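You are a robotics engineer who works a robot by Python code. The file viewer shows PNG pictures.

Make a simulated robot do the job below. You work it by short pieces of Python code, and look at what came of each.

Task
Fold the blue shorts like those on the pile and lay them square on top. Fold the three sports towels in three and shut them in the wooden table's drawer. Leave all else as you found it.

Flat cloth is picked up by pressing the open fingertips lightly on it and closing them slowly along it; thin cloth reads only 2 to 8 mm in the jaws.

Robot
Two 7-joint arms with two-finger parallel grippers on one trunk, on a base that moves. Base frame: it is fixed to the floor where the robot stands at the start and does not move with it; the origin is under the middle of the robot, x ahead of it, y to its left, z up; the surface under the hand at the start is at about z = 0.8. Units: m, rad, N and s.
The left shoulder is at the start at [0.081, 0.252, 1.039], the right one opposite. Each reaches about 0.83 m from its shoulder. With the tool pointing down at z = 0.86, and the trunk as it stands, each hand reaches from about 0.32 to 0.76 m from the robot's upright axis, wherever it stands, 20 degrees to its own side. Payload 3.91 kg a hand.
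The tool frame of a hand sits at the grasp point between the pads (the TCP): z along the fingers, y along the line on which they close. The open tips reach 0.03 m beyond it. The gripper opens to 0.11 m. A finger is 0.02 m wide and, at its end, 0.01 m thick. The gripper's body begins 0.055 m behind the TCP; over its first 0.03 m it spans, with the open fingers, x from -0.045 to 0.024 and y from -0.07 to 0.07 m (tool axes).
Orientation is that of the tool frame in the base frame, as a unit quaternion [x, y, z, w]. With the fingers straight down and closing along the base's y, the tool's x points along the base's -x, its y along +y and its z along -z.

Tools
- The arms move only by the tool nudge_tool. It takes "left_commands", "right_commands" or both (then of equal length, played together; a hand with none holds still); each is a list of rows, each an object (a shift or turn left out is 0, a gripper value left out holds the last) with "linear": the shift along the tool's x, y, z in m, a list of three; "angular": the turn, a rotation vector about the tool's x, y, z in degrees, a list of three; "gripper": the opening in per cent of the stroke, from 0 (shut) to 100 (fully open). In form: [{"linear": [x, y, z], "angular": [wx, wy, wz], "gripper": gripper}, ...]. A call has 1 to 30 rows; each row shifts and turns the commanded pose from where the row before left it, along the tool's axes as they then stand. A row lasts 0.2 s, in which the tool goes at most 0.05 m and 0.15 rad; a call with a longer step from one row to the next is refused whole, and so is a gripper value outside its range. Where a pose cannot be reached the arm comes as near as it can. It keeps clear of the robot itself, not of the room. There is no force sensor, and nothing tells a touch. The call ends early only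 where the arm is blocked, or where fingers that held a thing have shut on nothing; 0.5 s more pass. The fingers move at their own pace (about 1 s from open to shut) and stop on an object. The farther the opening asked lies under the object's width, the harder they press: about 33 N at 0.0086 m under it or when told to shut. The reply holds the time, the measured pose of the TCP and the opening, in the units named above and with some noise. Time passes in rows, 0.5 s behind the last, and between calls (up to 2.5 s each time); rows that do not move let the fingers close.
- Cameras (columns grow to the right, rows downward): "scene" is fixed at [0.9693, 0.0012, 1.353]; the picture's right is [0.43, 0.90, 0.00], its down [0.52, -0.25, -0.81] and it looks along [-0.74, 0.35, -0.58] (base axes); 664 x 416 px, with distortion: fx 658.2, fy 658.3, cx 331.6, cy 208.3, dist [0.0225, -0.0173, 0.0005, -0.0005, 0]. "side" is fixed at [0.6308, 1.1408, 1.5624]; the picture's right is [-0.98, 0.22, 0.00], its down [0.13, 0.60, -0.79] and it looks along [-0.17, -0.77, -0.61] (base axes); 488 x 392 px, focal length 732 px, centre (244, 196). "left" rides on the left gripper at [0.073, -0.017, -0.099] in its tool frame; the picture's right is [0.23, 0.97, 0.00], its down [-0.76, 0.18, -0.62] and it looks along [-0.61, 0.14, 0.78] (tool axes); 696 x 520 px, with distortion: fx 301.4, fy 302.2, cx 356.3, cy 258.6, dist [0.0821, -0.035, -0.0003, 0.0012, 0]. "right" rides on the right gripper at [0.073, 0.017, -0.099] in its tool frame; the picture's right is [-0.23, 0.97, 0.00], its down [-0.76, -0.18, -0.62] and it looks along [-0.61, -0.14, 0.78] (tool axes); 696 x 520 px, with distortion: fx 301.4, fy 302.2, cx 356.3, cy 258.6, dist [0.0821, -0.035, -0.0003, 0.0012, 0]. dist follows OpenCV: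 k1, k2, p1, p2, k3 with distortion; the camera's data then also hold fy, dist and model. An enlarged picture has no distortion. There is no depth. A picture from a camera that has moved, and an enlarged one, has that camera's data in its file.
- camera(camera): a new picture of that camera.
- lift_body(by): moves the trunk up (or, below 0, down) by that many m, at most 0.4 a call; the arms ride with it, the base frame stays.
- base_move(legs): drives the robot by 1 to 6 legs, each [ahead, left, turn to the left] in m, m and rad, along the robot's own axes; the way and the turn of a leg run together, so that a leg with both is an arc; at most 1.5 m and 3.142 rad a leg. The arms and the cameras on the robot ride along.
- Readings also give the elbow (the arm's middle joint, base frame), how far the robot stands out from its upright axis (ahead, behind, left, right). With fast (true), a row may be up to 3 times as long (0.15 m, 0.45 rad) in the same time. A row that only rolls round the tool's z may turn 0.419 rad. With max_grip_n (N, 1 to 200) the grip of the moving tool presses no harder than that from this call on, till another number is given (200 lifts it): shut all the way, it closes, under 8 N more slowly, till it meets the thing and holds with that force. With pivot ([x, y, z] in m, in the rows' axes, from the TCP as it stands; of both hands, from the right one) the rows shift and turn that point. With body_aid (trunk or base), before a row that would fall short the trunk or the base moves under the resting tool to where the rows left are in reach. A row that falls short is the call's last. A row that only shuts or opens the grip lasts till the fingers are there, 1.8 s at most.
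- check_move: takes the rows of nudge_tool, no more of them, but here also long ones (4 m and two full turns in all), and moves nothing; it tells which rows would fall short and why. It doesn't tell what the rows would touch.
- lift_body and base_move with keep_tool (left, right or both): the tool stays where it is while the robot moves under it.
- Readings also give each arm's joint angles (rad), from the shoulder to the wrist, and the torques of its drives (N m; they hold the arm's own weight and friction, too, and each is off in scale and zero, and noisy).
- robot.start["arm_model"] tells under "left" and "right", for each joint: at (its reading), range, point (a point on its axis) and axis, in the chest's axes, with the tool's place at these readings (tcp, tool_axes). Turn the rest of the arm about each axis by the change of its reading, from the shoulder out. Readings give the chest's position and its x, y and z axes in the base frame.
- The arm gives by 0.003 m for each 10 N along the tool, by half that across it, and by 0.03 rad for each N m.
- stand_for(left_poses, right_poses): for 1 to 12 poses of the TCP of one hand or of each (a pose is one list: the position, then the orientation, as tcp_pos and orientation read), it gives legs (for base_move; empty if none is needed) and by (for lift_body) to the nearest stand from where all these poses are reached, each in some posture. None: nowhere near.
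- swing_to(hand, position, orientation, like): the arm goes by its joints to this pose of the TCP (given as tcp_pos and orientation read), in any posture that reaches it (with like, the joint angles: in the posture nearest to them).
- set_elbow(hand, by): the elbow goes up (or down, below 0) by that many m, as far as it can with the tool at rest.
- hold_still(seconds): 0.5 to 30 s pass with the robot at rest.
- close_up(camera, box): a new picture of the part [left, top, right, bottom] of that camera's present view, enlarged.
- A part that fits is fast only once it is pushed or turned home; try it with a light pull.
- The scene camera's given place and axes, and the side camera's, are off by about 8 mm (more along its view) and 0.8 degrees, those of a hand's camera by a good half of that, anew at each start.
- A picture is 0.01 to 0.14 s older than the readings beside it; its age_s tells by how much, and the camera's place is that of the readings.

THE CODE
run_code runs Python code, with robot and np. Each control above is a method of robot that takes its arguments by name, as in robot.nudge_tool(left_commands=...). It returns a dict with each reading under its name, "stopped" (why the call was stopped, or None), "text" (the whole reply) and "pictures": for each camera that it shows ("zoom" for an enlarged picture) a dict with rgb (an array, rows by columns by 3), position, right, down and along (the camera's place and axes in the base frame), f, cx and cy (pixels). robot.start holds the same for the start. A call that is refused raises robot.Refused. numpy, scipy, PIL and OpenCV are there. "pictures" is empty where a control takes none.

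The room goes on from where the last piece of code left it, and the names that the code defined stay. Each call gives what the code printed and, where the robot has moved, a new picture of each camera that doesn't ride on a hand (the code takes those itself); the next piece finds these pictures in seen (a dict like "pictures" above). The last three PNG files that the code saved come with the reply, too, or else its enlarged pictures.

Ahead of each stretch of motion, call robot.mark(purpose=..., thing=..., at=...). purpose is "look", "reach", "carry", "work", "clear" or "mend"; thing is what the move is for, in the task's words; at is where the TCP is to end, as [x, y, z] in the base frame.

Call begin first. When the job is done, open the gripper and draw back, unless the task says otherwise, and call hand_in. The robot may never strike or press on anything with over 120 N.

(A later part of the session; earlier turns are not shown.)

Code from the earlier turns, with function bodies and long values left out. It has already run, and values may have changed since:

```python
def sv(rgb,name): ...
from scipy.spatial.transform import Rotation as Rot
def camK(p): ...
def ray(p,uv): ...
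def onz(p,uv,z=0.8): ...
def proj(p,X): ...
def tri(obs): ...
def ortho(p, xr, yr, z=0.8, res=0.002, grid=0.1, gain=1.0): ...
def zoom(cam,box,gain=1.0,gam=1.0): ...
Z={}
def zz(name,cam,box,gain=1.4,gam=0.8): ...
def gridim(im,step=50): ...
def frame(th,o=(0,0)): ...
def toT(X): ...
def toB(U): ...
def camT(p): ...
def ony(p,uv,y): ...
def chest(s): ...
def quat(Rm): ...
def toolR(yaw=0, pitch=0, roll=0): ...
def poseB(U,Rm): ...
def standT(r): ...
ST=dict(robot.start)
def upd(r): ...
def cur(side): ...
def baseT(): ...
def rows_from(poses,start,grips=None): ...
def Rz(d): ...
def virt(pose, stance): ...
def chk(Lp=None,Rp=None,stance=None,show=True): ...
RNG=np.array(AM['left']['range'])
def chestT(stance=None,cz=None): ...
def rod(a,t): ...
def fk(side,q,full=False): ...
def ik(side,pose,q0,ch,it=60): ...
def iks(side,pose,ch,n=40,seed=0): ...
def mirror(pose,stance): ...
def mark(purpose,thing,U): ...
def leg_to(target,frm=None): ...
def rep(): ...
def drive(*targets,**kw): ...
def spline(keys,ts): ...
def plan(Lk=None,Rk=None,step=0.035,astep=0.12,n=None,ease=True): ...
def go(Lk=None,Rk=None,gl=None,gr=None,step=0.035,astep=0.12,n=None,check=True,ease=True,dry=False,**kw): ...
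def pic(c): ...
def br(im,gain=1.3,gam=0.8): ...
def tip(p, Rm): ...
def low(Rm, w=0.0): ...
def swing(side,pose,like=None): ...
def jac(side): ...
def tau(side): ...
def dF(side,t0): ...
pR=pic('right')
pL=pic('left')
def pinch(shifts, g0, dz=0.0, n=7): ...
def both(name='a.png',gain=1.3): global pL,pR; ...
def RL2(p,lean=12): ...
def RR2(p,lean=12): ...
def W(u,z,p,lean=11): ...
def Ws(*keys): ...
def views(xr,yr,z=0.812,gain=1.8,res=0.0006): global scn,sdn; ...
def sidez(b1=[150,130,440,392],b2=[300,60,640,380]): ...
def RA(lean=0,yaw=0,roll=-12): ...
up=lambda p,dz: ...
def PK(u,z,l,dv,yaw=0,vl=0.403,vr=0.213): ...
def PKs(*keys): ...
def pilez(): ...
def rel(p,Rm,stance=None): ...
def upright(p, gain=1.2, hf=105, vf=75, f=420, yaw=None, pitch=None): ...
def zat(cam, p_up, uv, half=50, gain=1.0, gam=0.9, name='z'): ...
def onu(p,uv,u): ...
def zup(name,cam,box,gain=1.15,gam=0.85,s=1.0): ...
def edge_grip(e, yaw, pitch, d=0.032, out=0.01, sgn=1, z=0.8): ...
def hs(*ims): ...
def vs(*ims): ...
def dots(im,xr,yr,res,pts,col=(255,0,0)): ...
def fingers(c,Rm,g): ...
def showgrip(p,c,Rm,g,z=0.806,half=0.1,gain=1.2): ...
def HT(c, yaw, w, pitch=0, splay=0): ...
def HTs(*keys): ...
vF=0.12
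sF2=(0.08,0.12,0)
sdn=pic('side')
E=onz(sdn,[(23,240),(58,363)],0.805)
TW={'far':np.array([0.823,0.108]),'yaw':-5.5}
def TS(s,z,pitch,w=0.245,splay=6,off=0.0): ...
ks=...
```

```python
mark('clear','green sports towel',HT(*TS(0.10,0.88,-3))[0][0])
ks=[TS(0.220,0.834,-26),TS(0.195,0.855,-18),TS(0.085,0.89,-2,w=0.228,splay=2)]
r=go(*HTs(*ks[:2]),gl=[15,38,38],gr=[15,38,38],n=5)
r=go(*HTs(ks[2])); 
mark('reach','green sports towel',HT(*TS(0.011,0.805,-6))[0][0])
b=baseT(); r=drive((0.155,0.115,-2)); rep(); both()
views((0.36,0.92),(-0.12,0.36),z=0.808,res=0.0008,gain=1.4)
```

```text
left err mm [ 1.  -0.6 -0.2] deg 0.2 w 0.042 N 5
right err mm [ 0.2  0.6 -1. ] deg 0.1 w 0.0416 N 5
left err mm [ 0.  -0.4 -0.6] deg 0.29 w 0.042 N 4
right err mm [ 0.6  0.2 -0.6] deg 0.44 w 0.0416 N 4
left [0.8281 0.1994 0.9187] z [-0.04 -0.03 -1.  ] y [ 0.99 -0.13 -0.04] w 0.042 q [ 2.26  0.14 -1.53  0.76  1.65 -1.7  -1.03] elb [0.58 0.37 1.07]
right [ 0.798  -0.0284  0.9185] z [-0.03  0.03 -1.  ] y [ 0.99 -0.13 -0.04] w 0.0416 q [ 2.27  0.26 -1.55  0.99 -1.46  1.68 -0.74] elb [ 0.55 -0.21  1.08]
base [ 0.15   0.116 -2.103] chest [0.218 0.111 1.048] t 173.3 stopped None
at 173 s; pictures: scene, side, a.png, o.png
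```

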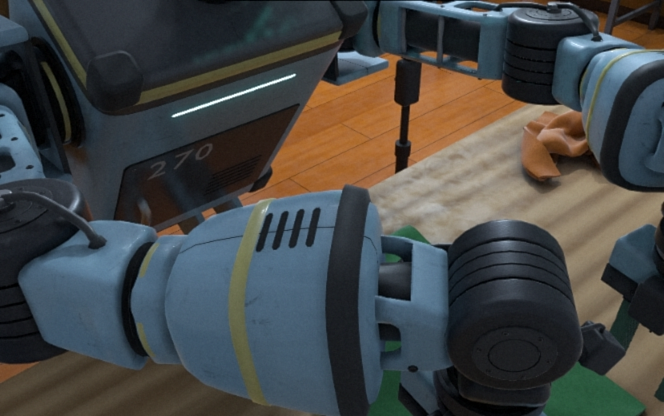

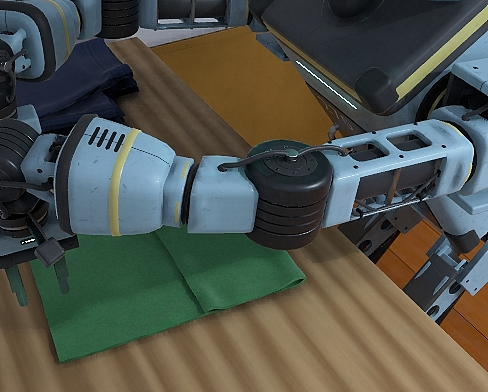

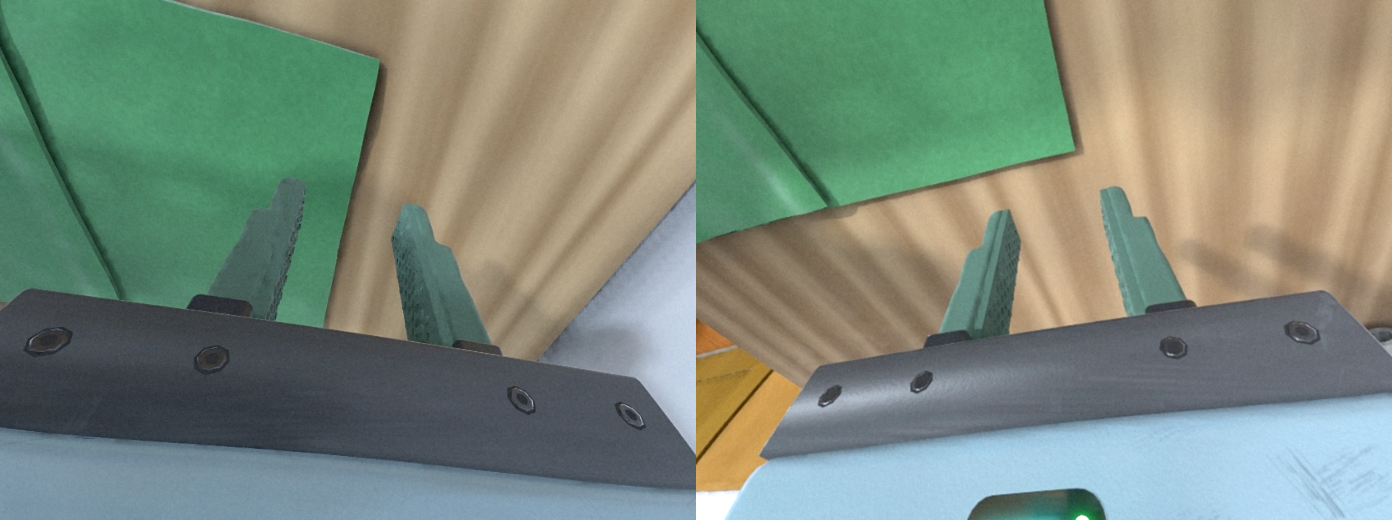

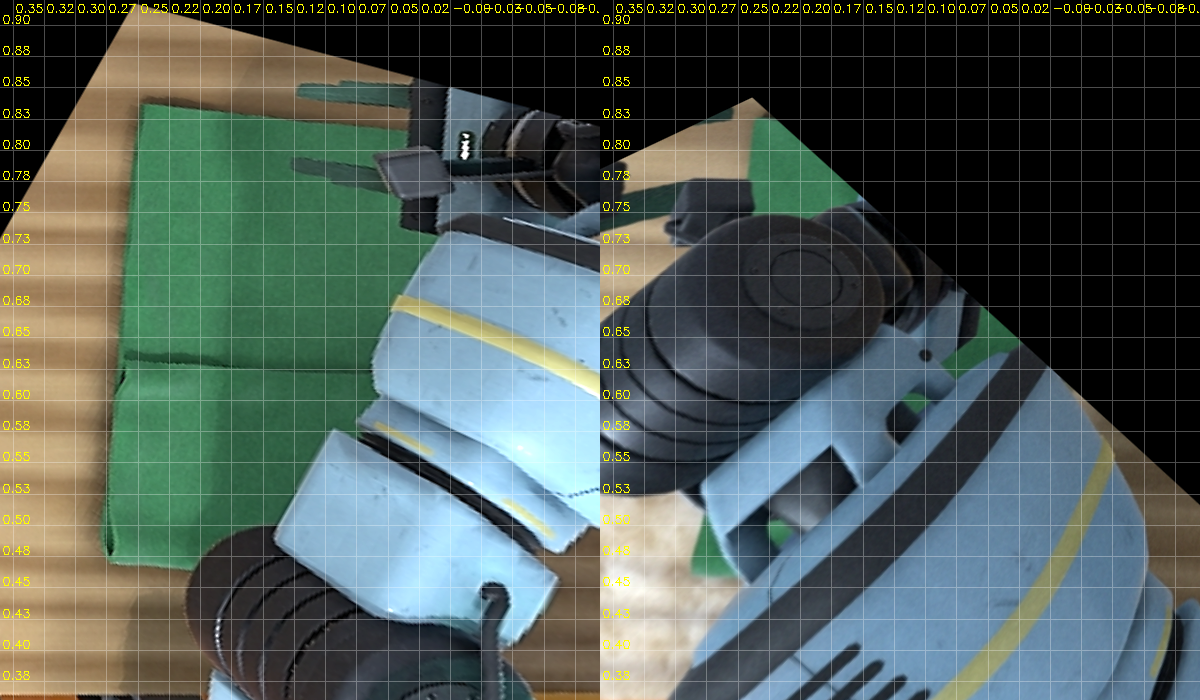

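```python
FL=onz(pL,(379,59),0.806); FRr=onz(pR,(1075-696,151),0.806); print(FL.round(3),FRr.round(3),np.linalg.norm(FL-FRr))
print('flap edge',onz(pR,(831-696,207),0.81).round(3),'left edge',onz(pL,(165,0),0.806).round(3),'right edge',onz(pR,(0,242),0.81).round(3))
d=FL-FRr; TW={'far':(FL[:2]+FRr[:2])/2,'yaw':float(np.degrees(np.arctan2(-d[0],d[1])))}; print(TW)
wG=np.linalg.norm(d)-0.04
kG=TS(0.011,0.804,-6,w=wG,splay=0)
go(*HTs(TS(0.011,0.84,-5,w=wG,splay=0),kG),dry=True)
gl_,gr_=HT(*kG)
sv(hs(showgrip(pL,gl_[0]+0.03*gl_[1][:,2],gl_[1],38),showgrip(pR,gr_[0]+0.03*gr_[1][:,2],gr_[1],38)),'o.png')
```

```text
[0.831 0.25  0.806] [ 0.809 -0.028  0.806] 0.27909601368246484
flap edge [ 0.617 -0.005  0.81 ] left edge [0.715 0.263 0.806] right edge [0.48  0.008 0.81 ]
{'far': array([0.82021676, 0.11119205]), 'yaw': -4.456201855929778}
CHECK 3 every row is in reach
at 173 s; pictures: scene, side, o.png
```

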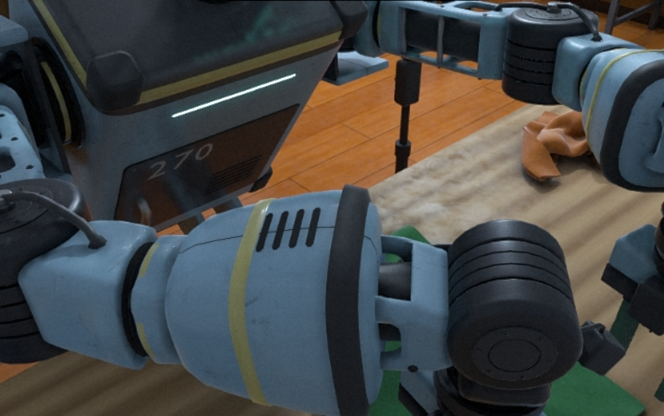

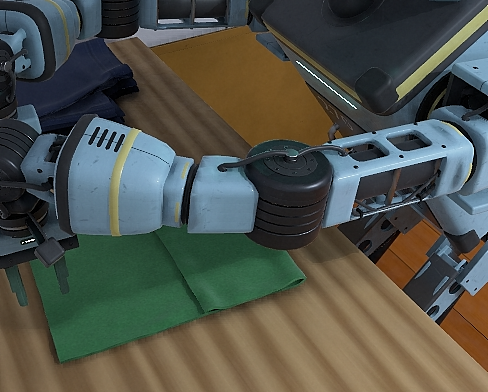

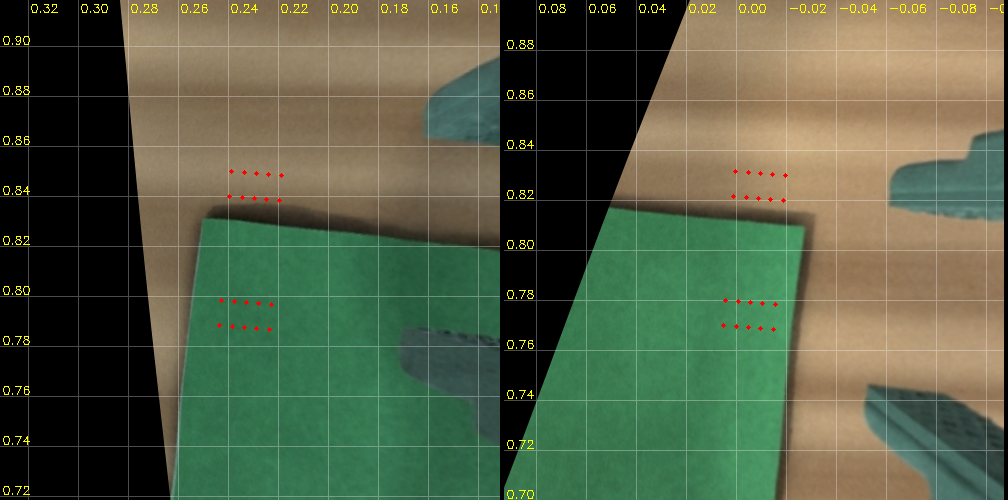

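```python
TW['yaw']=-5.8; wG=0.236
t0={s:tau(s) for s in ('left','right')}
r=go(*HTs(TS(0.011,0.84,-5,w=wG,splay=0),TS(0.011,0.804,-6,w=wG,splay=0)),step=0.018)
print([dF(s,t0[s]).round(1) for s in t0])
ax=Rz(TW['yaw'])@np.array([-0.017,0,0])
mark('work','green sports towel',HT(*TS(0.331,0.838,18))[0][0])
r=pinch({'left':ax,'right':ax},38,dz=0.0005,n=6)
a=zz('x1','left',[240,110,480,290],1.3); b=zz('x2','right',[240,120,480,300],1.3); sv(np.hstack([a,b]),'b.png')
```

```text
left err mm [-0.5  0.1  3. ] deg 0.55 w 0.0416 N 6
right err mm [-0.8  0.3  0.6] deg 0.34 w 0.0416 N 6
[array([1.3, 0.4, 5.3]), array([0.6, 0.6, 0.3])]
left err mm [ 0.1 -0.   2.1] w 0.0056 None
right err mm [ 0.  -0.3  0.7] w 0.0056 None
at 177 s; pictures: scene, side, b.png
```

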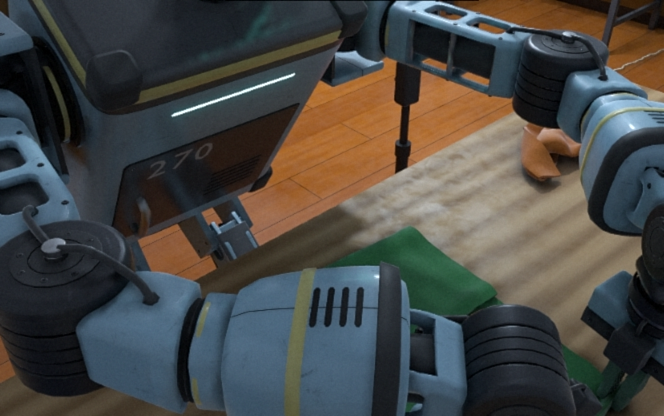

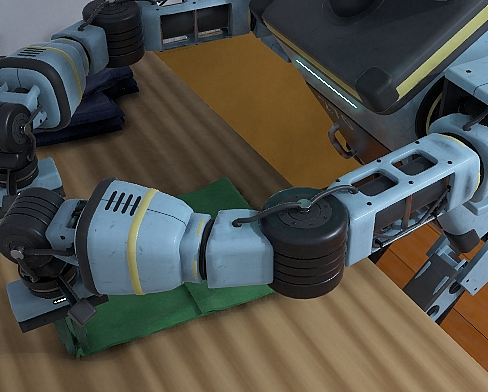

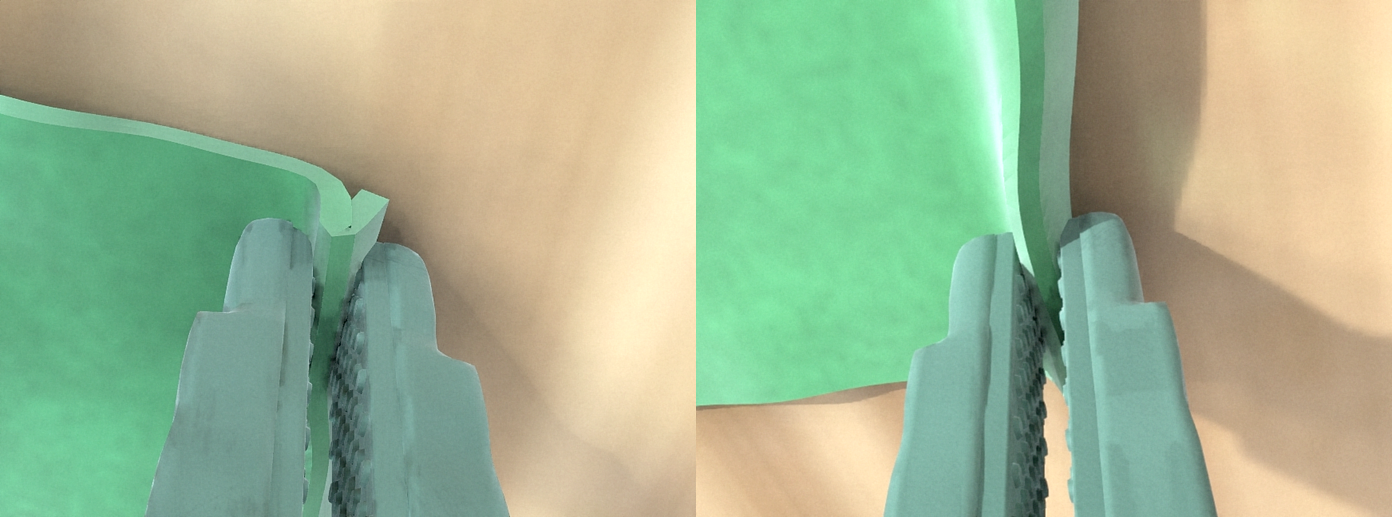

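```python
ks=[TS(0.04,0.86,0,wG,2),TS(0.095,0.92,8,wG,4),TS(0.185,0.94,14,wG,6),TS(0.28,0.895,18,wG,8),TS(0.331,0.838,22,wG,8)]
go(*HTs(*ks),dry=True)
r=go(*HTs(*ks),step=0.022); rep(); both()
sidez([100,130,340,360],[240,180,560,416])
```

```text
CHECK 13 left hand would fall short: row 11, 12, 13 (row 11: joint 4 at its end (1 is at the shoulder); short by 0.024 m and 0.017 rad; the last pose is in reach with the trunk moved by 0.15 m; with body_aid the robot looks for a place from which the rows are in reach)
right hand would fall short: row 12, 13 (row 12: joint 4 at its end (1 is at the shoulder); short by 0.032 m and 0.035 rad; the last pose is in reach with the trunk moved by 0.15 m; with body_aid the robot looks for a place from which the rows are in reach)
CHECK 20 left hand would fall short: row 17, 18, 19, 20 (row 17: joint 4 at its end (1 is at the shoulder); short by 0.02 m and 0.017 rad; the last pose is in reach with the trunk moved by 0.15 m; with body_aid the robot looks for a place from which the rows are in reach)
right hand would fall short: row 18, 19, 20 (row 18: joint 4 at its end (1 is at the shoulder); short by 0.02 m and 0.017 rad; the last pose is in reach with the trunk moved by 0.15 m; with body_aid the robot looks for a place from which the rows are in reach)
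Traceback (most recent call last):
  File "code85", line 4, in <module>
    r=go(*HTs(*ks),step=0.022); rep(); both()
  File "code14", line 56, in go
    raise RuntimeError('not in reach')
RuntimeError: not in reach
at 177 s; pictures: scene, side
```

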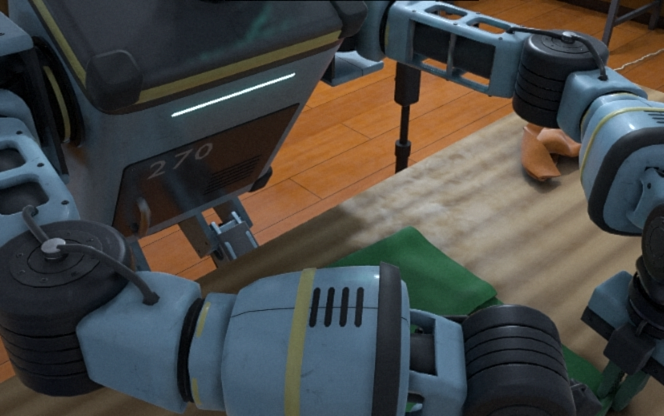

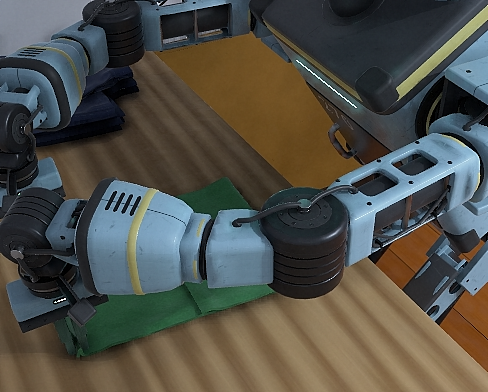

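```python
r=go(*HTs(TS(0.04,0.86,2,wG,2),TS(0.08,0.91,10,wG,3),TS(0.125,0.935,18,wG,4)),step=0.025)
b=baseT(); dd=Rz(TW['yaw'])@np.array([-0.125,0,0]); r=drive((b[0]+dd[0],b[1]+dd[1],b[2]))
r=go(*HTs(TS(0.295,0.885,30,wG,4),TS(0.333,0.838,38,wG,4)),step=0.02); rep(); both()
sidez([100,130,340,360],[240,180,560,416])
```

```text
left err mm [-0.2 -0.   0. ] deg 0.17 w 0.0056 N 8
right err mm [-0.2  0.2 -0.1] deg 0.5 w 0.0056 N 8
left err mm [-0.6 -0.3 -0.7] deg 0.17 w 0.0056 N 7
right err mm [-0.1  0.1  0. ] deg 0.37 w 0.0053 N 7
left [0.4821 0.2659 0.8609] z [ 0.6  -0.13 -0.79] y [ 0.79 -0.08  0.61] w 0.0056 q [ 2.11  0.86 -1.63  2.48  0.81 -1.47  0.01] elb [0.37 0.6  1.02]
right [0.4583 0.0273 0.8616] z [ 0.61  0.01 -0.79] y [ 0.79 -0.08  0.61] w 0.0053 q [ 2.26  0.5  -1.76  2.4  -2.25  1.61  0.41] elb [ 0.4  -0.27  1.06]
base [ 0.032  0.124 -2.16 ] chest [0.093 0.124 1.048] t 182.6 stopped None
at 183 s; pictures: scene, side, a.png, b.png
```

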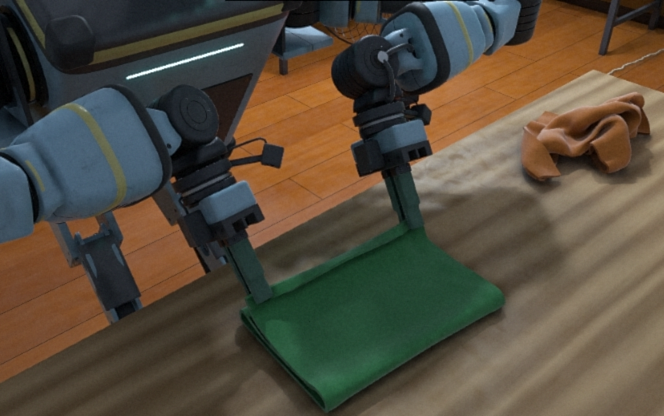

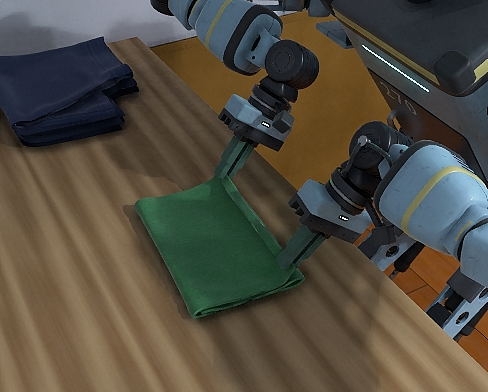

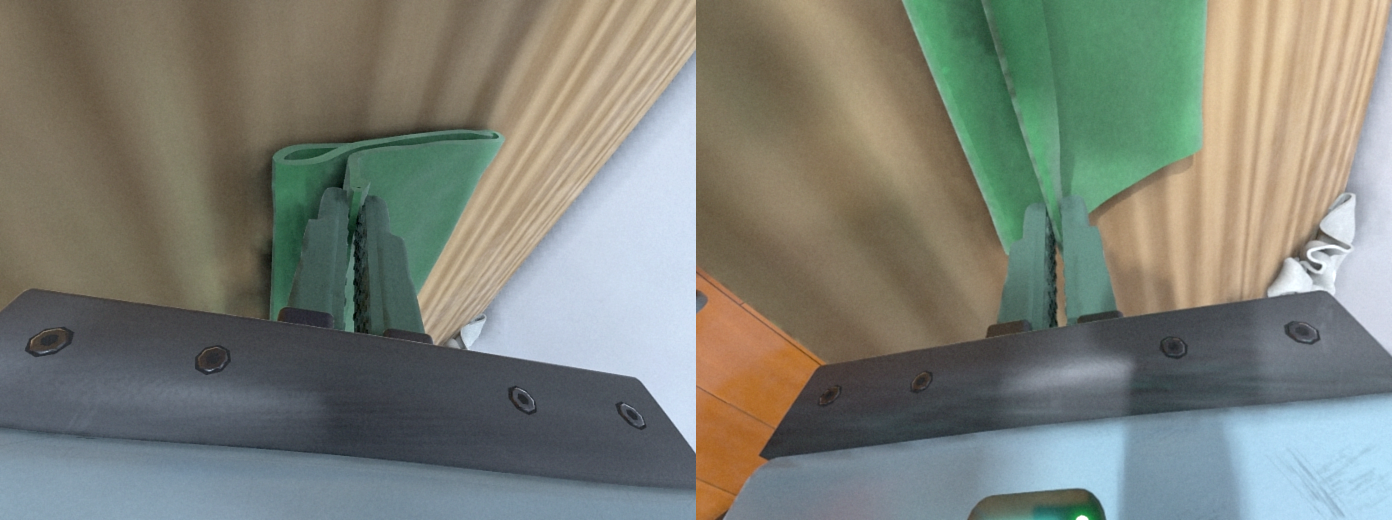

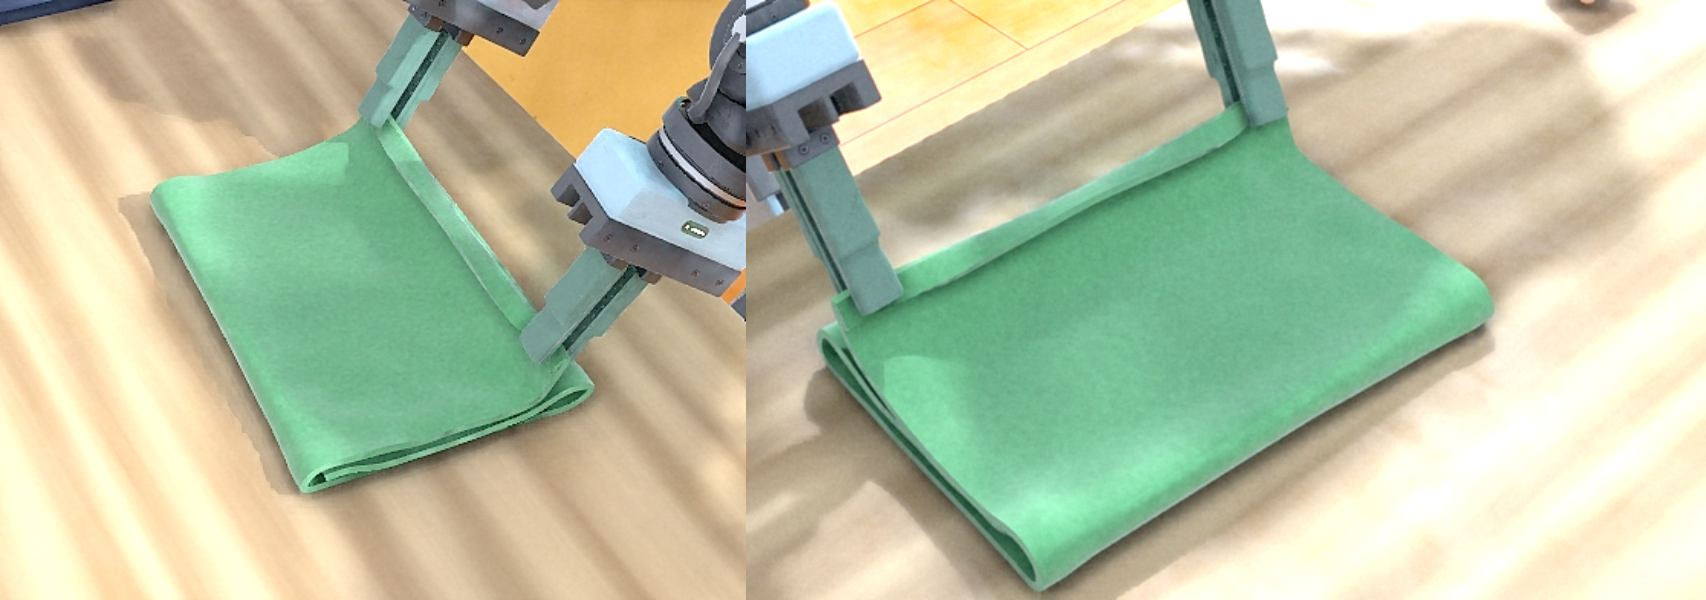

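```python
mark('clear','green sports towel',HT(*TS(0.33,0.93,20))[0][0])
ks=[TS(0.338,0.848,35,wG,4),TS(0.350,0.865,28,wG,4),TS(0.335,0.93,20,wG,4)]
go(*HTs(*ks),dry=True)
r=go(*HTs(*ks),gl=[20,36,36,36],gr=[20,36,36,36],n=7); rep()
sidez([100,130,340,360],[220,180,560,416]); views((0.36,0.75),(-0.08,0.36),z=0.815,res=0.0007,gain=1.4)
```

```text
CHECK 4 every row is in reach
left err mm [-0.2  0.2 -0.8] deg 0.32 w 0.0392 N 7
right err mm [ 0.2 -0.   0.6] deg 0.19 w 0.0403 N 7
left [0.4886 0.2657 0.9573] z [ 0.34 -0.1  -0.94] y [ 0.93 -0.1   0.35] w 0.0392 q [ 2.33  0.8  -1.42  2.24  1.5  -1.58 -0.21] elb [0.37 0.59 1.08]
right [0.4648 0.0266 0.9587] z [ 0.34  0.04 -0.94] y [ 0.94 -0.09  0.34] w 0.0403 q [ 2.4   0.55 -1.48  2.18 -1.63  1.6   0.12] elb [ 0.38 -0.29  1.11]
base [ 0.032  0.124 -2.16 ] chest [0.092 0.124 1.049] t 184.6 stopped None
at 185 s; pictures: scene, side, b.png, o.png
```

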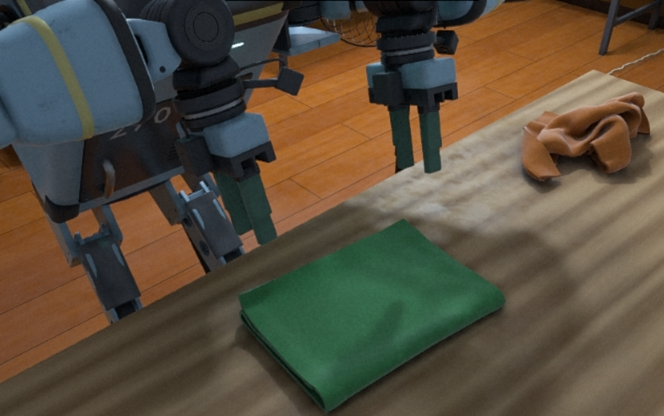

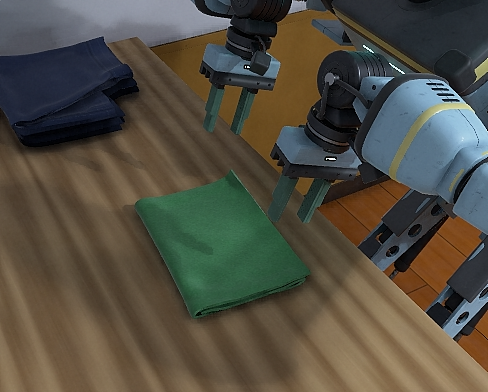

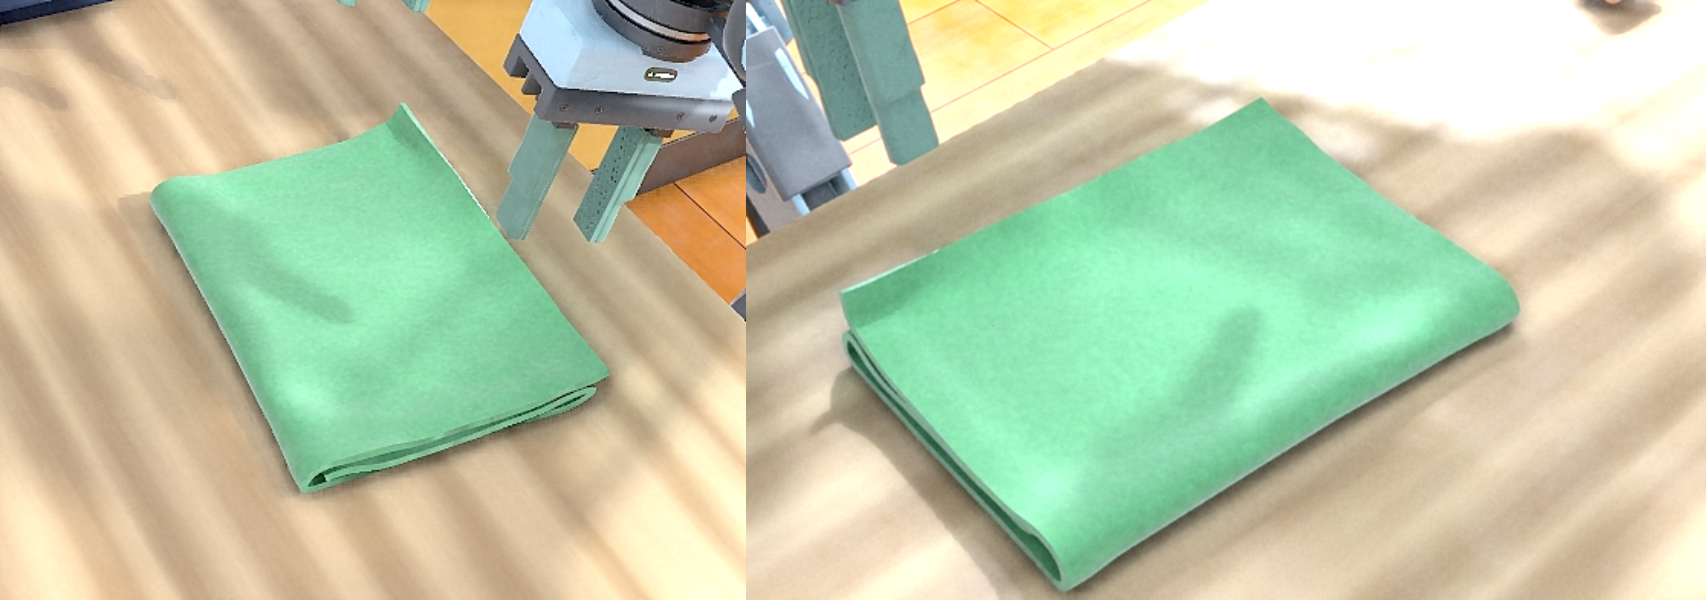

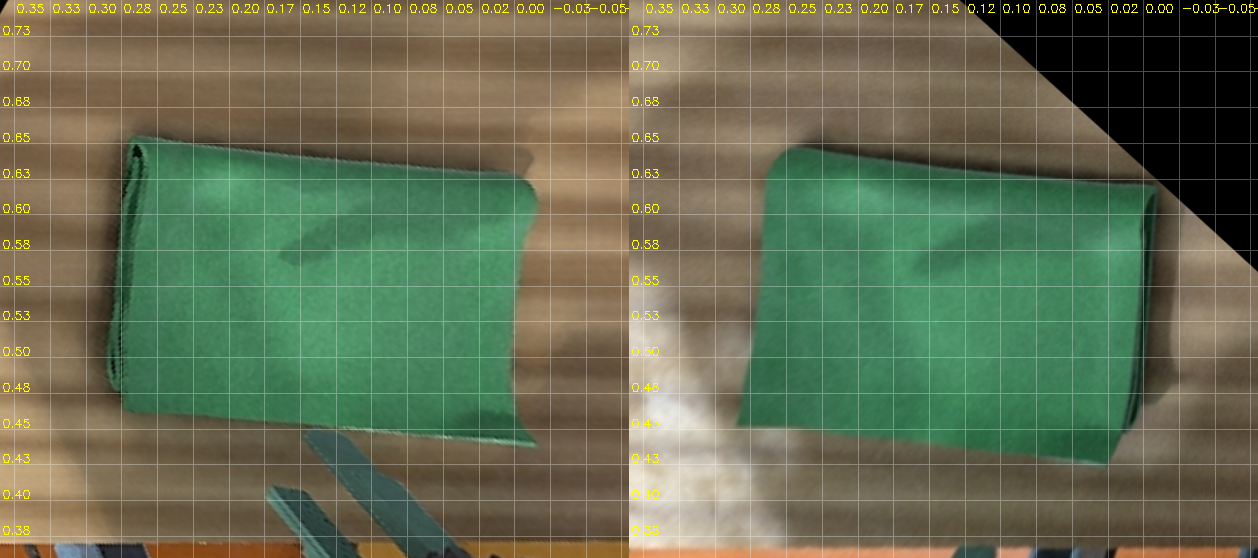

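```python
def handleR(yaw,pitch,flip=False):
    # fingers point along yaw, pitch from straight down; closing in the vertical plane
    return Rz(yaw)@Rot.from_euler('y',-pitch,degrees=True).as_matrix()@toolR(90 if flip else -90)
H0=np.array([0.32,0.676,0.692])
def fandist(p):
    # distance to the fan's cage and motor
    r_=np.hypot(p[1]-1.0,p[2]-0.92); d1=np.hypot(max(r_-0.23,0),max(abs(p[0]+0.30)-0.08,0))
    d2=np.hypot(max(r_-0.06,0),max(p[0]+0.04,0)); return min(d1,d2)
res=[]
for stance in [tuple(baseT()),(-0.05,0.16,20),(0.0,0.14,40)]:
  for yaw in (0,20,40):
    for pitch in (55,75):
      for flip in (False,True):
        Rm=handleR(yaw,pitch,flip); ch=chestT(stance)
        for m,q,el in iks('left',(H0,Rm),ch,10)[:4]:
            qq=q; ok=True; mm=m; fd=9; els=[]
            for d in (0,0.09,0.18,0.27,0.36):
                qq,e,pts=ik('left',(H0-[d,0,0],Rm),qq,ch)
                if e>2e-3: ok=False;break
                mm=min(mm,np.min(np.minimum(qq-RNG[:,0],RNG[:,1]-qq))); fd=min(fd,fandist(pts[3]),fandist(pts[5]),fandist((pts[3]+pts[5])/2)); els.append(pts[3])
            if ok: res.append((round(mm,2),round(fd,2),np.round(stance,2),yaw,pitch,flip,q.round(2),qq.round(2),els[0].round(2),els[-1].round(2)))
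res.sort(key=lambda x:-min(x[0],x[1]*1.5))
for x in res[:16]: print(*x)
```

```text
0.31 0.25 [ 0.    0.14 40.  ] 40 75 False [ 0.7   0.36 -0.51  1.8  -0.57 -0.68 -0.59] [-0.39  0.41  0.41  2.17 -0.91  0.08 -0.1 ] [-0.12  0.5   0.73] [-0.38  0.34  0.85]
0.31 0.25 [ 0.    0.14 40.  ] 40 75 False [ 0.7   0.36 -0.51  1.8  -0.57 -0.68 -0.6 ] [-0.39  0.41  0.41  2.17 -0.89  0.07 -0.11] [-0.12  0.5   0.73] [-0.38  0.34  0.85]
0.31 0.25 [ 0.    0.14 40.  ] 40 75 False [ 0.65  0.26 -0.39  1.8  -0.52 -0.62 -0.77] [-0.4   0.43  0.39  2.17 -0.54  0.05 -0.46] [-0.12  0.47  0.72] [-0.38  0.35  0.85]
0.31 0.25 [ 0.    0.14 40.  ] 40 75 False [ 0.59  0.08 -0.22  1.8  -0.38 -0.53 -1.1 ] [-0.41  0.45  0.39  2.17 -0.09  0.05 -0.89] [-0.09  0.42  0.71] [-0.38  0.35  0.86]
0.33 0.2 [-0.05  0.16 20.  ] 20 75 False [ 0.35  0.33  0.08  1.95  0.21 -0.41 -1.43] [-0.82  0.49  0.47  2.06  0.41  0.51 -1.29] [-0.14  0.51  0.73] [-0.38  0.49  0.96]
0.34 0.2 [-0.05  0.16 20.  ] 20 75 False [ 0.37  0.68 -0.2   1.95 -0.4  -0.45 -0.52] [-0.59  0.15  0.68  2.06 -0.58  0.55 -0.42] [-0.16  0.61  0.77] [-0.36  0.39  0.89]
0.43 0.2 [ 0.    0.14 40.  ] 20 75 False [ 0.88  0.7  -0.78  1.77 -0.37 -0.41 -0.44] [-0.39  0.55  0.49  2.03 -0.76  0.47 -0.21] [-0.16  0.6   0.79] [-0.39  0.39  0.86]
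0.43 0.2 [ 0.    0.14 40.  ] 20 75 False [ 0.68  0.45 -0.39  1.77  0.2  -0.38 -1.32] [-0.59  0.88  0.36  2.03  0.34  0.38 -1.16] [-0.15  0.52  0.74] [-0.41  0.47  0.93]
0.34 0.19 [-0.05  0.16 20.  ] 20 75 False [ 0.38  0.7  -0.23  1.95 -0.44 -0.46 -0.46] [-0.57  0.12  0.7   2.06 -0.66  0.57 -0.36] [-0.16  0.61  0.78] [-0.36  0.38  0.88]
0.43 0.19 [ 0.    0.14 40.  ] 20 75 False [ 0.92  0.73 -0.85  1.77 -0.43 -0.43 -0.33] [-0.32  0.45  0.54  2.03 -0.97  0.56 -0.04] [-0.16  0.61  0.8 ] [-0.37  0.37  0.84]
0.28 0.17 [ 0.    0.14 40.  ] 20 55 False [ 0.88  0.58 -0.57  1.84  0.34 -0.83 -1.19] [-0.83  1.05  0.58  2.2   0.3  -0.01 -0.95] [-0.13  0.58  0.77] [-0.41  0.52  0.99]
0.28 0.17 [ 0.    0.14 40.  ] 20 55 False [ 0.77  0.37 -0.32  1.84  0.37 -0.92 -1.5 ] [-0.82  1.04  0.58  2.2   1.05 -0.02 -1.71] [-0.11  0.52  0.73] [-0.41  0.52  0.99]
0.28 0.17 [ 0.    0.14 40.  ] 20 55 False [ 0.75  0.29 -0.24  1.84  0.37 -0.95 -1.6 ] [-0.77  1.    0.57  2.2   1.4  -0.07 -2.07] [-0.1   0.5   0.73] [-0.41  0.51  0.98]
0.3 0.17 [ 0.    0.14 40.  ] 20 75 False [ 0.98  0.77 -0.93  1.77 -0.5  -0.45 -0.21] [-0.86  1.25  0.32  2.03 -2.02 -0.67  1.36] [-0.15  0.62  0.81] [-0.38  0.57  1.  ]
0.24 0.25 [-0.05  0.16 20.  ] 40 75 False [ 0.43  0.46 -0.23  1.96 -0.68 -0.81 -0.42] [-0.77  0.37  0.37  2.2  -1.94 -0.45  1.05] [-0.13  0.55  0.74] [-0.38  0.45  0.95]
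0.24 0.25 [-0.05  0.16 20.  ] 40 75 False [ 0.41  0.03  0.1   1.96 -0.46 -0.54 -1.05] [-0.58  0.01  0.58  2.2  -0.21  0.2  -0.82] [-0.1   0.43  0.71] [-0.35  0.34  0.88]
at 185 s; pictures: none, as the robot has not moved
```

```python
cur_s=tuple(baseT())
for x in [x for x in res if abs(x[2][2]-cur_s[2])<0.1][:8]: print(*x)
for yaw,pitch in [(20,55),(30,65),(20,75),(40,60)]:
    Rm=handleR(yaw,pitch)
    print(yaw,pitch); chk([(np.array([0.33,0.50,0.95]),handleR(yaw/2,35)),(H0-0.10*Rm[:,2],Rm),(H0,Rm),(H0-[0.18,0,0],Rm),(H0-[0.35,0,0],Rm)])
```

```text
0.23 0.17 [ 0.03  0.12 -2.16] 20 55 False [-0.78  0.79  0.63  2.19 -0.3  -0.41 -0.1 ] [-0.9  -0.09  0.9   1.74 -0.51  0.79 -0.34] [-0.09  0.63  0.97] [-0.21  0.38  0.99]
0.22 0.25 [ 0.03  0.12 -2.16] 40 75 True [-0.08 -0.08  0.72  2.17  0.03 -0.3   1.93] [-0.85 -0.16  0.72  1.74  0.25  0.74  2.19] [-0.07  0.38  0.76] [-0.21  0.35  0.97]
0.35 0.14 [ 0.03  0.12 -2.16] 0 75 False [-0.26  0.26  0.82  1.9  -1.06  0.59  0.1 ] [-0.53 -0.03  1.21  1.32 -0.65  1.52 -0.44] [-0.1   0.49  0.81] [-0.18  0.41  0.88]
0.3 0.14 [ 0.03  0.12 -2.16] 0 75 True [-0.02  0.08  1.02  1.9   1.75 -0.89  0.26] [-0.39 -0.06  1.42  1.31  2.3  -1.63 -0.33] [-0.05  0.43  0.76] [-0.16  0.39  0.85]
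0.21 0.14 [ 0.03  0.12 -2.16] 0 75 False [-0.6   0.63  0.58  1.9   0.25  0.36 -0.97] [-0.93  0.31  0.53  1.32  0.13  1.38 -0.99] [-0.1   0.59  0.92] [-0.19  0.5   0.99]
0.21 0.25 [ 0.03  0.12 -2.16] 40 75 False [-0.02 -0.14  0.78  2.17  0.26 -0.32 -1.5 ] [-0.94 -0.05  0.58  1.74  0.51  0.8  -1.16] [-0.05  0.36  0.75] [-0.21  0.39  1.  ]
0.2 0.17 [ 0.03  0.12 -2.16] 20 55 False [-0.74  0.74  0.63  2.19 -0.2  -0.4  -0.23] [-0.95 -0.05  0.84  1.74 -0.39  0.76 -0.44] [-0.09  0.62  0.96] [-0.21  0.39  1.01]
0.35 0.12 [ 0.03  0.12 -2.16] 0 55 False [-0.79  0.77  0.72  2.05 -1.33  0.1   0.77] [-0.71 -0.05  1.14  1.57 -0.83  1.24 -0.3 ] [-0.09  0.63  0.97] [-0.2   0.4   0.94]
20 55
left hand would fall short: row 1, 2, 3, 4, 5 (row 1: joint 4 at its end (1 is at the shoulder); short by 0.189 m and 0.279 rad; another posture of the arm reaches the last pose; with body_aid the robot looks for a place from which the rows are in reach)
30 65
left hand would fall short: row 1, 2, 3, 4, 5 (row 1: joint 4 at its end (1 is at the shoulder); short by 0.189 m and 0.332 rad; another posture of the arm reaches the last pose; with body_aid the robot looks for a place from which the rows are in reach)
20 75
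left hand would fall short: row 1, 2, 3, 4, 5 (row 1: joint 4 at its end (1 is at the shoulder); short by 0.189 m and 0.279 rad; another posture of the arm reaches the last pose; with body_aid the robot looks for a place from which the rows are in reach)
40 60
left hand would fall short: row 1, 2, 3, 4, 5 (row 1: joint 4 at its end (1 is at the shoulder); short by 0.189 m and 0.367 rad; another posture of the arm reaches the last pose; with body_aid the robot looks for a place from which the rows are in reach)
at 185 s; pictures: scene, side
```

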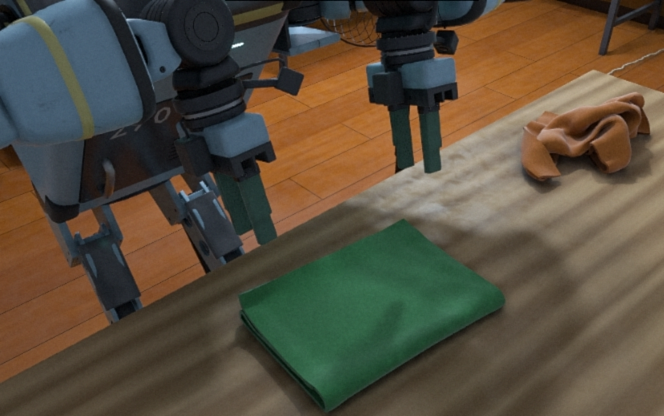

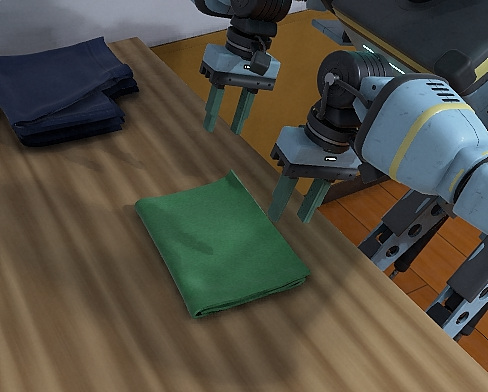

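```python
for side,stance,yaw,pitch in [('left',(-0.02,0.12,55),40,50),('left',(0.0,0.10,60),50,50),('right',(0.0,0.16,70),50,50),('right',(-0.02,0.16,60),45,55),('right',(0.0,0.16,70),50,60)]:
    Rm=handleR(yaw,pitch); ps=[(H0-0.12*Rm[:,2]+[0,0,0.03],Rm),(H0,Rm),(H0-[0.18,0,0],Rm),(H0-[0.36,0,0],Rm)]
    print(side,stance,yaw,pitch); chk(*((ps,None) if side=='left' else (None,ps)),stance)
    q=ST[side+'_joint angles']
    for p in ps:
        q,e,pts=ik(side,p,q,chestT(stance)); print('  ',q.round(2),round(e,4),pts[3].round(2),pts[5].round(2),round(fandist(pts[3]),2))
```

```text
left (-0.02, 0.12, 55) 40 50
every row is in reach
   [ 1.97  0.54 -1.73  2.01  0.43 -1.22 -0.09] 0.0001 [-0.14  0.65  0.98] [0.14 0.52 0.92] 0.15
   [ 1.82  0.33 -1.77  1.46  0.34 -0.88 -0.13] 0.0 [-0.08  0.62  0.92] [0.21 0.58 0.81] 0.2
   [ 1.78  0.85 -1.84  1.99  0.12 -0.91 -0.05] 0.0001 [-0.25  0.64  0.94] [0.03 0.58 0.81] 0.13
   [ 1.69  1.39 -1.91  2.22 -0.16 -0.63  0.  ] 0.0001 [-0.41  0.57  0.99] [-0.15  0.58  0.81] 0.2
left (0.0, 0.1, 60) 50 50
every row is in reach
   [ 2.    0.39 -1.76  1.91  0.46 -1.31  0.02] 0.0001 [-0.11  0.62  0.98] [0.17 0.49 0.92] 0.19
   [ 1.85  0.21 -1.82  1.34  0.37 -0.95 -0.04] 0.0 [-0.06  0.59  0.93] [0.23 0.56 0.81] 0.24
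   [ 1.84  0.73 -1.89  1.91  0.16 -1.    0.06] 0.0002 [-0.23  0.61  0.95] [0.05 0.56 0.81] 0.16
   [ 1.82  1.26 -1.99  2.16 -0.08 -0.75  0.07] 0.0001 [-0.39  0.55  0.98] [-0.13  0.56  0.81] 0.23
right (0.0, 0.16, 70) 50 50
right hand would fall short: row 4 (row 4: the arm would meet the robot's body; short by 0.09 m and 0.0 rad; no clear posture reaches the last pose from here; it does with the base 0.0 m ahead and 0.2 to the left; it does with the tool turned by [0.262, 0.349, 0.279] rad about the base axes; with body_aid the robot looks for a place from which the rows are in reach)
   [ 2.17  0.33 -1.97  2.08 -2.47  1.73  0.63] 0.0 [0.45 0.42 1.03] [0.17 0.49 0.92] 0.72
   [ 2.02  0.32 -2.09  1.67 -2.65  1.39  0.55] 0.0 [0.44 0.42 0.98] [0.23 0.56 0.81] 0.71
   [ 1.91 -0.11 -2.    1.45 -2.56  1.61  0.59] 0.0 [0.31 0.46 0.94] [0.05 0.56 0.81] 0.59
   [ 1.35 -0.37 -1.49  1.14 -2.83  1.79  0.15] 0.0553 [0.19 0.39 0.82] [-0.08  0.54  0.8 ] 0.56
right (-0.02, 0.16, 60) 45 55
right hand would fall short: row 4 (row 4: the arm would meet the robot's body; short by 0.169 m and 0.0 rad; no clear posture reaches the last pose from here; it does with the base 0.0 m ahead and 0.2 to the left; with body_aid the robot looks for a place from which the rows are in reach)
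   [ 2.15  0.09 -1.99  1.87 -2.52  1.71  0.62] 0.0002 [0.4  0.39 1.02] [0.14 0.5  0.9 ] 0.71
   [ 2.    0.07 -2.11  1.44 -2.66  1.35  0.54] 0.0 [0.4  0.39 0.97] [0.21 0.57 0.8 ] 0.71
   [ 1.88 -0.33 -2.06  1.22 -2.59  1.56  0.56] 0.0 [0.26 0.42 0.94] [0.03 0.57 0.8 ] 0.6
   [ 1.66 -0.37 -1.82  1.32 -2.83  1.67  0.42] 0.103 [0.24 0.4  0.89] [-0.04  0.52  0.83] 0.59
right (0.0, 0.16, 70) 50 60
right hand would fall short: row 4 (row 4: the arm would meet the robot's body; short by 0.122 m and 0.0 rad; no clear posture reaches the last pose from here; it does with the base 0.0 m ahead and 0.2 to the left; with body_aid the robot looks for a place from which the rows are in reach)
   [ 2.13  0.24 -2.08  2.07 -2.64  1.87  0.74] 0.0 [0.42 0.44 1.01] [0.15 0.47 0.88] 0.69
   [ 2.02  0.26 -2.19  1.66 -2.79  1.48  0.69] 0.0 [0.43 0.43 0.97] [0.21 0.55 0.79] 0.69
   [ 1.89 -0.17 -2.08  1.41 -2.67  1.69  0.67] 0.0 [0.29 0.46 0.94] [0.03 0.55 0.79] 0.58
   [ 1.7  -0.37 -1.88  1.25 -2.83  1.75  0.49] 0.0686 [0.21 0.45 0.9 ] [-0.07  0.53  0.81] 0.54
at 185 s; pictures: scene, side
```

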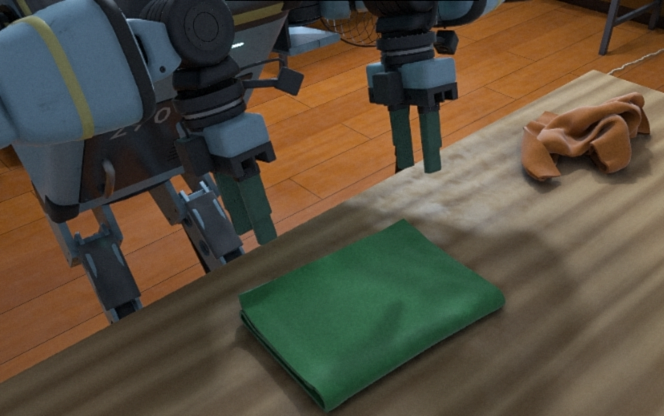

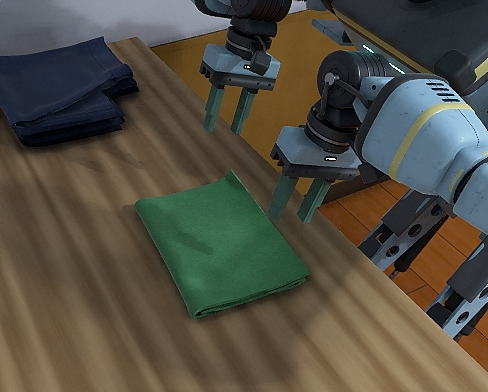

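```python
def HR(pitch,side_): return Rot.from_euler('y',-pitch,degrees=True).as_matrix()@Rot.from_euler('x',side_,degrees=True).as_matrix()@toolR(-90)
sH=(0.0,0.08,60); Rh=HR(65,42); print(Rh.round(2))
ps=[(H0-0.11*Rh[:,2]+[0,0,0.03],Rh),(H0-0.012*Rh[:,2],Rh),(H0-[0.18,0,0],Rh),(H0-[0.37,0,0],Rh)]
chk(ps,None,sH); q=ST['left_joint angles']
for p in ps:
    q,e,pts=ik('left',p,q,chestT(sH)); print('  ',q.round(2),round(e,4),pts[3].round(2),pts[5].round(2),round(fandist(pts[3]),2))
mark('reach',"wooden table's drawer",H0)
r=drive(sH); rep()
r=go([ps[0]],None,gl=45); rep()
pL=pic('left'); sv(br(pL['rgb']),'a.png')
```

```text
[[-0.61  0.42  0.67]
 [ 0.74  0.    0.67]
 [ 0.28  0.91 -0.31]]
every row is in reach
   [ 1.84  0.47 -1.91  1.89 -0.22 -1.21 -0.05] 0.0 [-0.14  0.59  0.93] [0.12 0.48 0.82] 0.2
   [ 1.77  0.27 -1.89  1.37 -0.28 -0.91  0.05] 0.0 [-0.09  0.56  0.9 ] [0.18 0.54 0.76] 0.25
   [ 1.76  0.75 -1.97  1.82 -0.51 -0.94  0.15] 0.0001 [-0.24  0.58  0.92] [0.01 0.55 0.75] 0.19
   [ 1.7   1.26 -2.05  2.   -0.97 -0.77  0.42] 0.0002 [-0.4   0.52  0.97] [-0.18  0.55  0.75] 0.25
left [0.1021 0.552  0.9576] z [ 0.25  0.24 -0.94] y [0.54 0.77 0.35] w 0.0392 q [ 2.33  0.81 -1.42  2.24  1.5  -1.58 -0.21] elb [-0.23  0.61  1.08]
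right [0.2986 0.4133 0.9586] z [ 0.14  0.32 -0.94] y [0.54 0.77 0.34] w 0.0403 q [ 2.4   0.55 -1.49  2.18 -1.63  1.6   0.12] elb [0.53 0.19 1.11]
base [-0.003  0.079 58.459] chest [0.03  0.137 1.049] t 187.7 stopped None
left err mm [-0.3 -0.3 -0.4] deg 0.17 w 0.0493 N 9
left [0.2456 0.6021 0.7561] z [ 0.67  0.67 -0.32] y [ 0.42 -0.    0.91] w 0.0493 q [ 1.85  0.5  -1.93  1.93 -0.22 -1.25 -0.03] elb [-0.14  0.6   0.93]
right [0.2985 0.4136 0.9586] z [ 0.14  0.32 -0.94] y [0.54 0.77 0.34] w 0.0403 q [ 2.4   0.55 -1.48  2.18 -1.63  1.6   0.12] elb [0.53 0.19 1.11]
base [-0.003  0.079 58.459] chest [0.031 0.138 1.048] t 190.0 stopped None
at 190 s; pictures: scene, side, a.png
```

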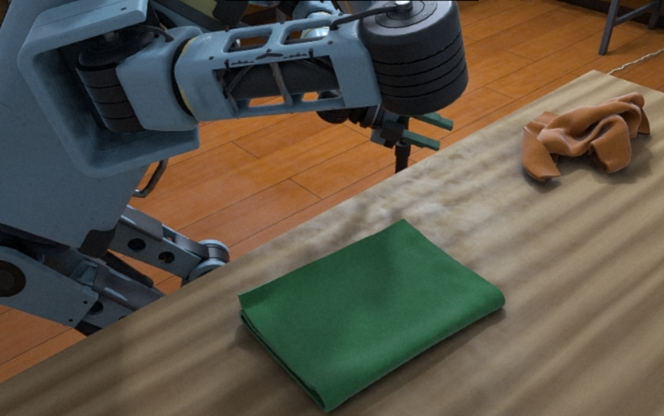

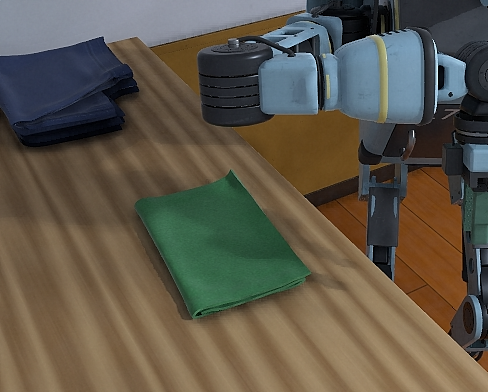

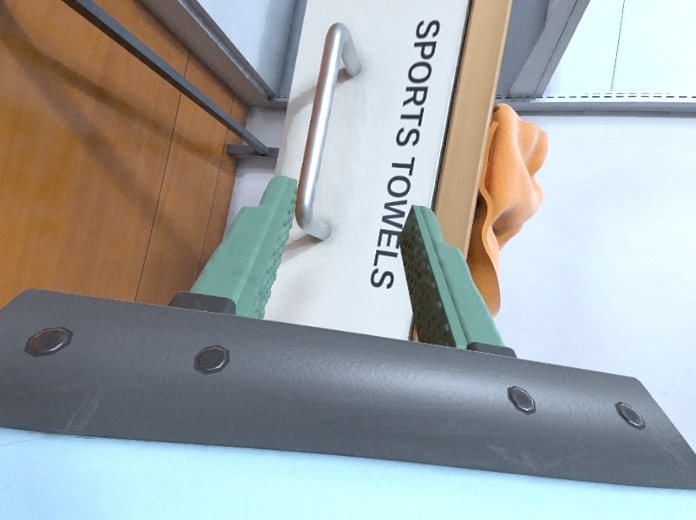

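```python
d1=camT(Z['d1']); fl=lambda x,y:(695-x,516-y)
for n,a,b in [('left post',(353,67),fl(209,303)),('right post',(322,230),fl(389,319)),('left bend',(337,33),fl(198,324)),('right bend',(303,217),fl(372,343)),('text start',(428,20),fl(160,230)),('text end',(382,290),fl(432,246))]:
    X,e=tri([(pL,a),(d1,b)]); print(n,X.round(3),np.round(e,4))
```

```text
left post [0.298 0.719 0.722] [0.0046 0.0046]
right post [0.422 0.638 0.662] [0.0024 0.0024]
left bend [0.261 0.71  0.726] [0.004 0.004]
right bend [0.38  0.64  0.662] [0.0043 0.0043]
text start [0.32  0.761 0.761] [0.0071 0.0071]
text end [0.374 0.586 0.743] [0.0009 0.0009]
at 190 s; pictures: none, as the robot has not moved
```

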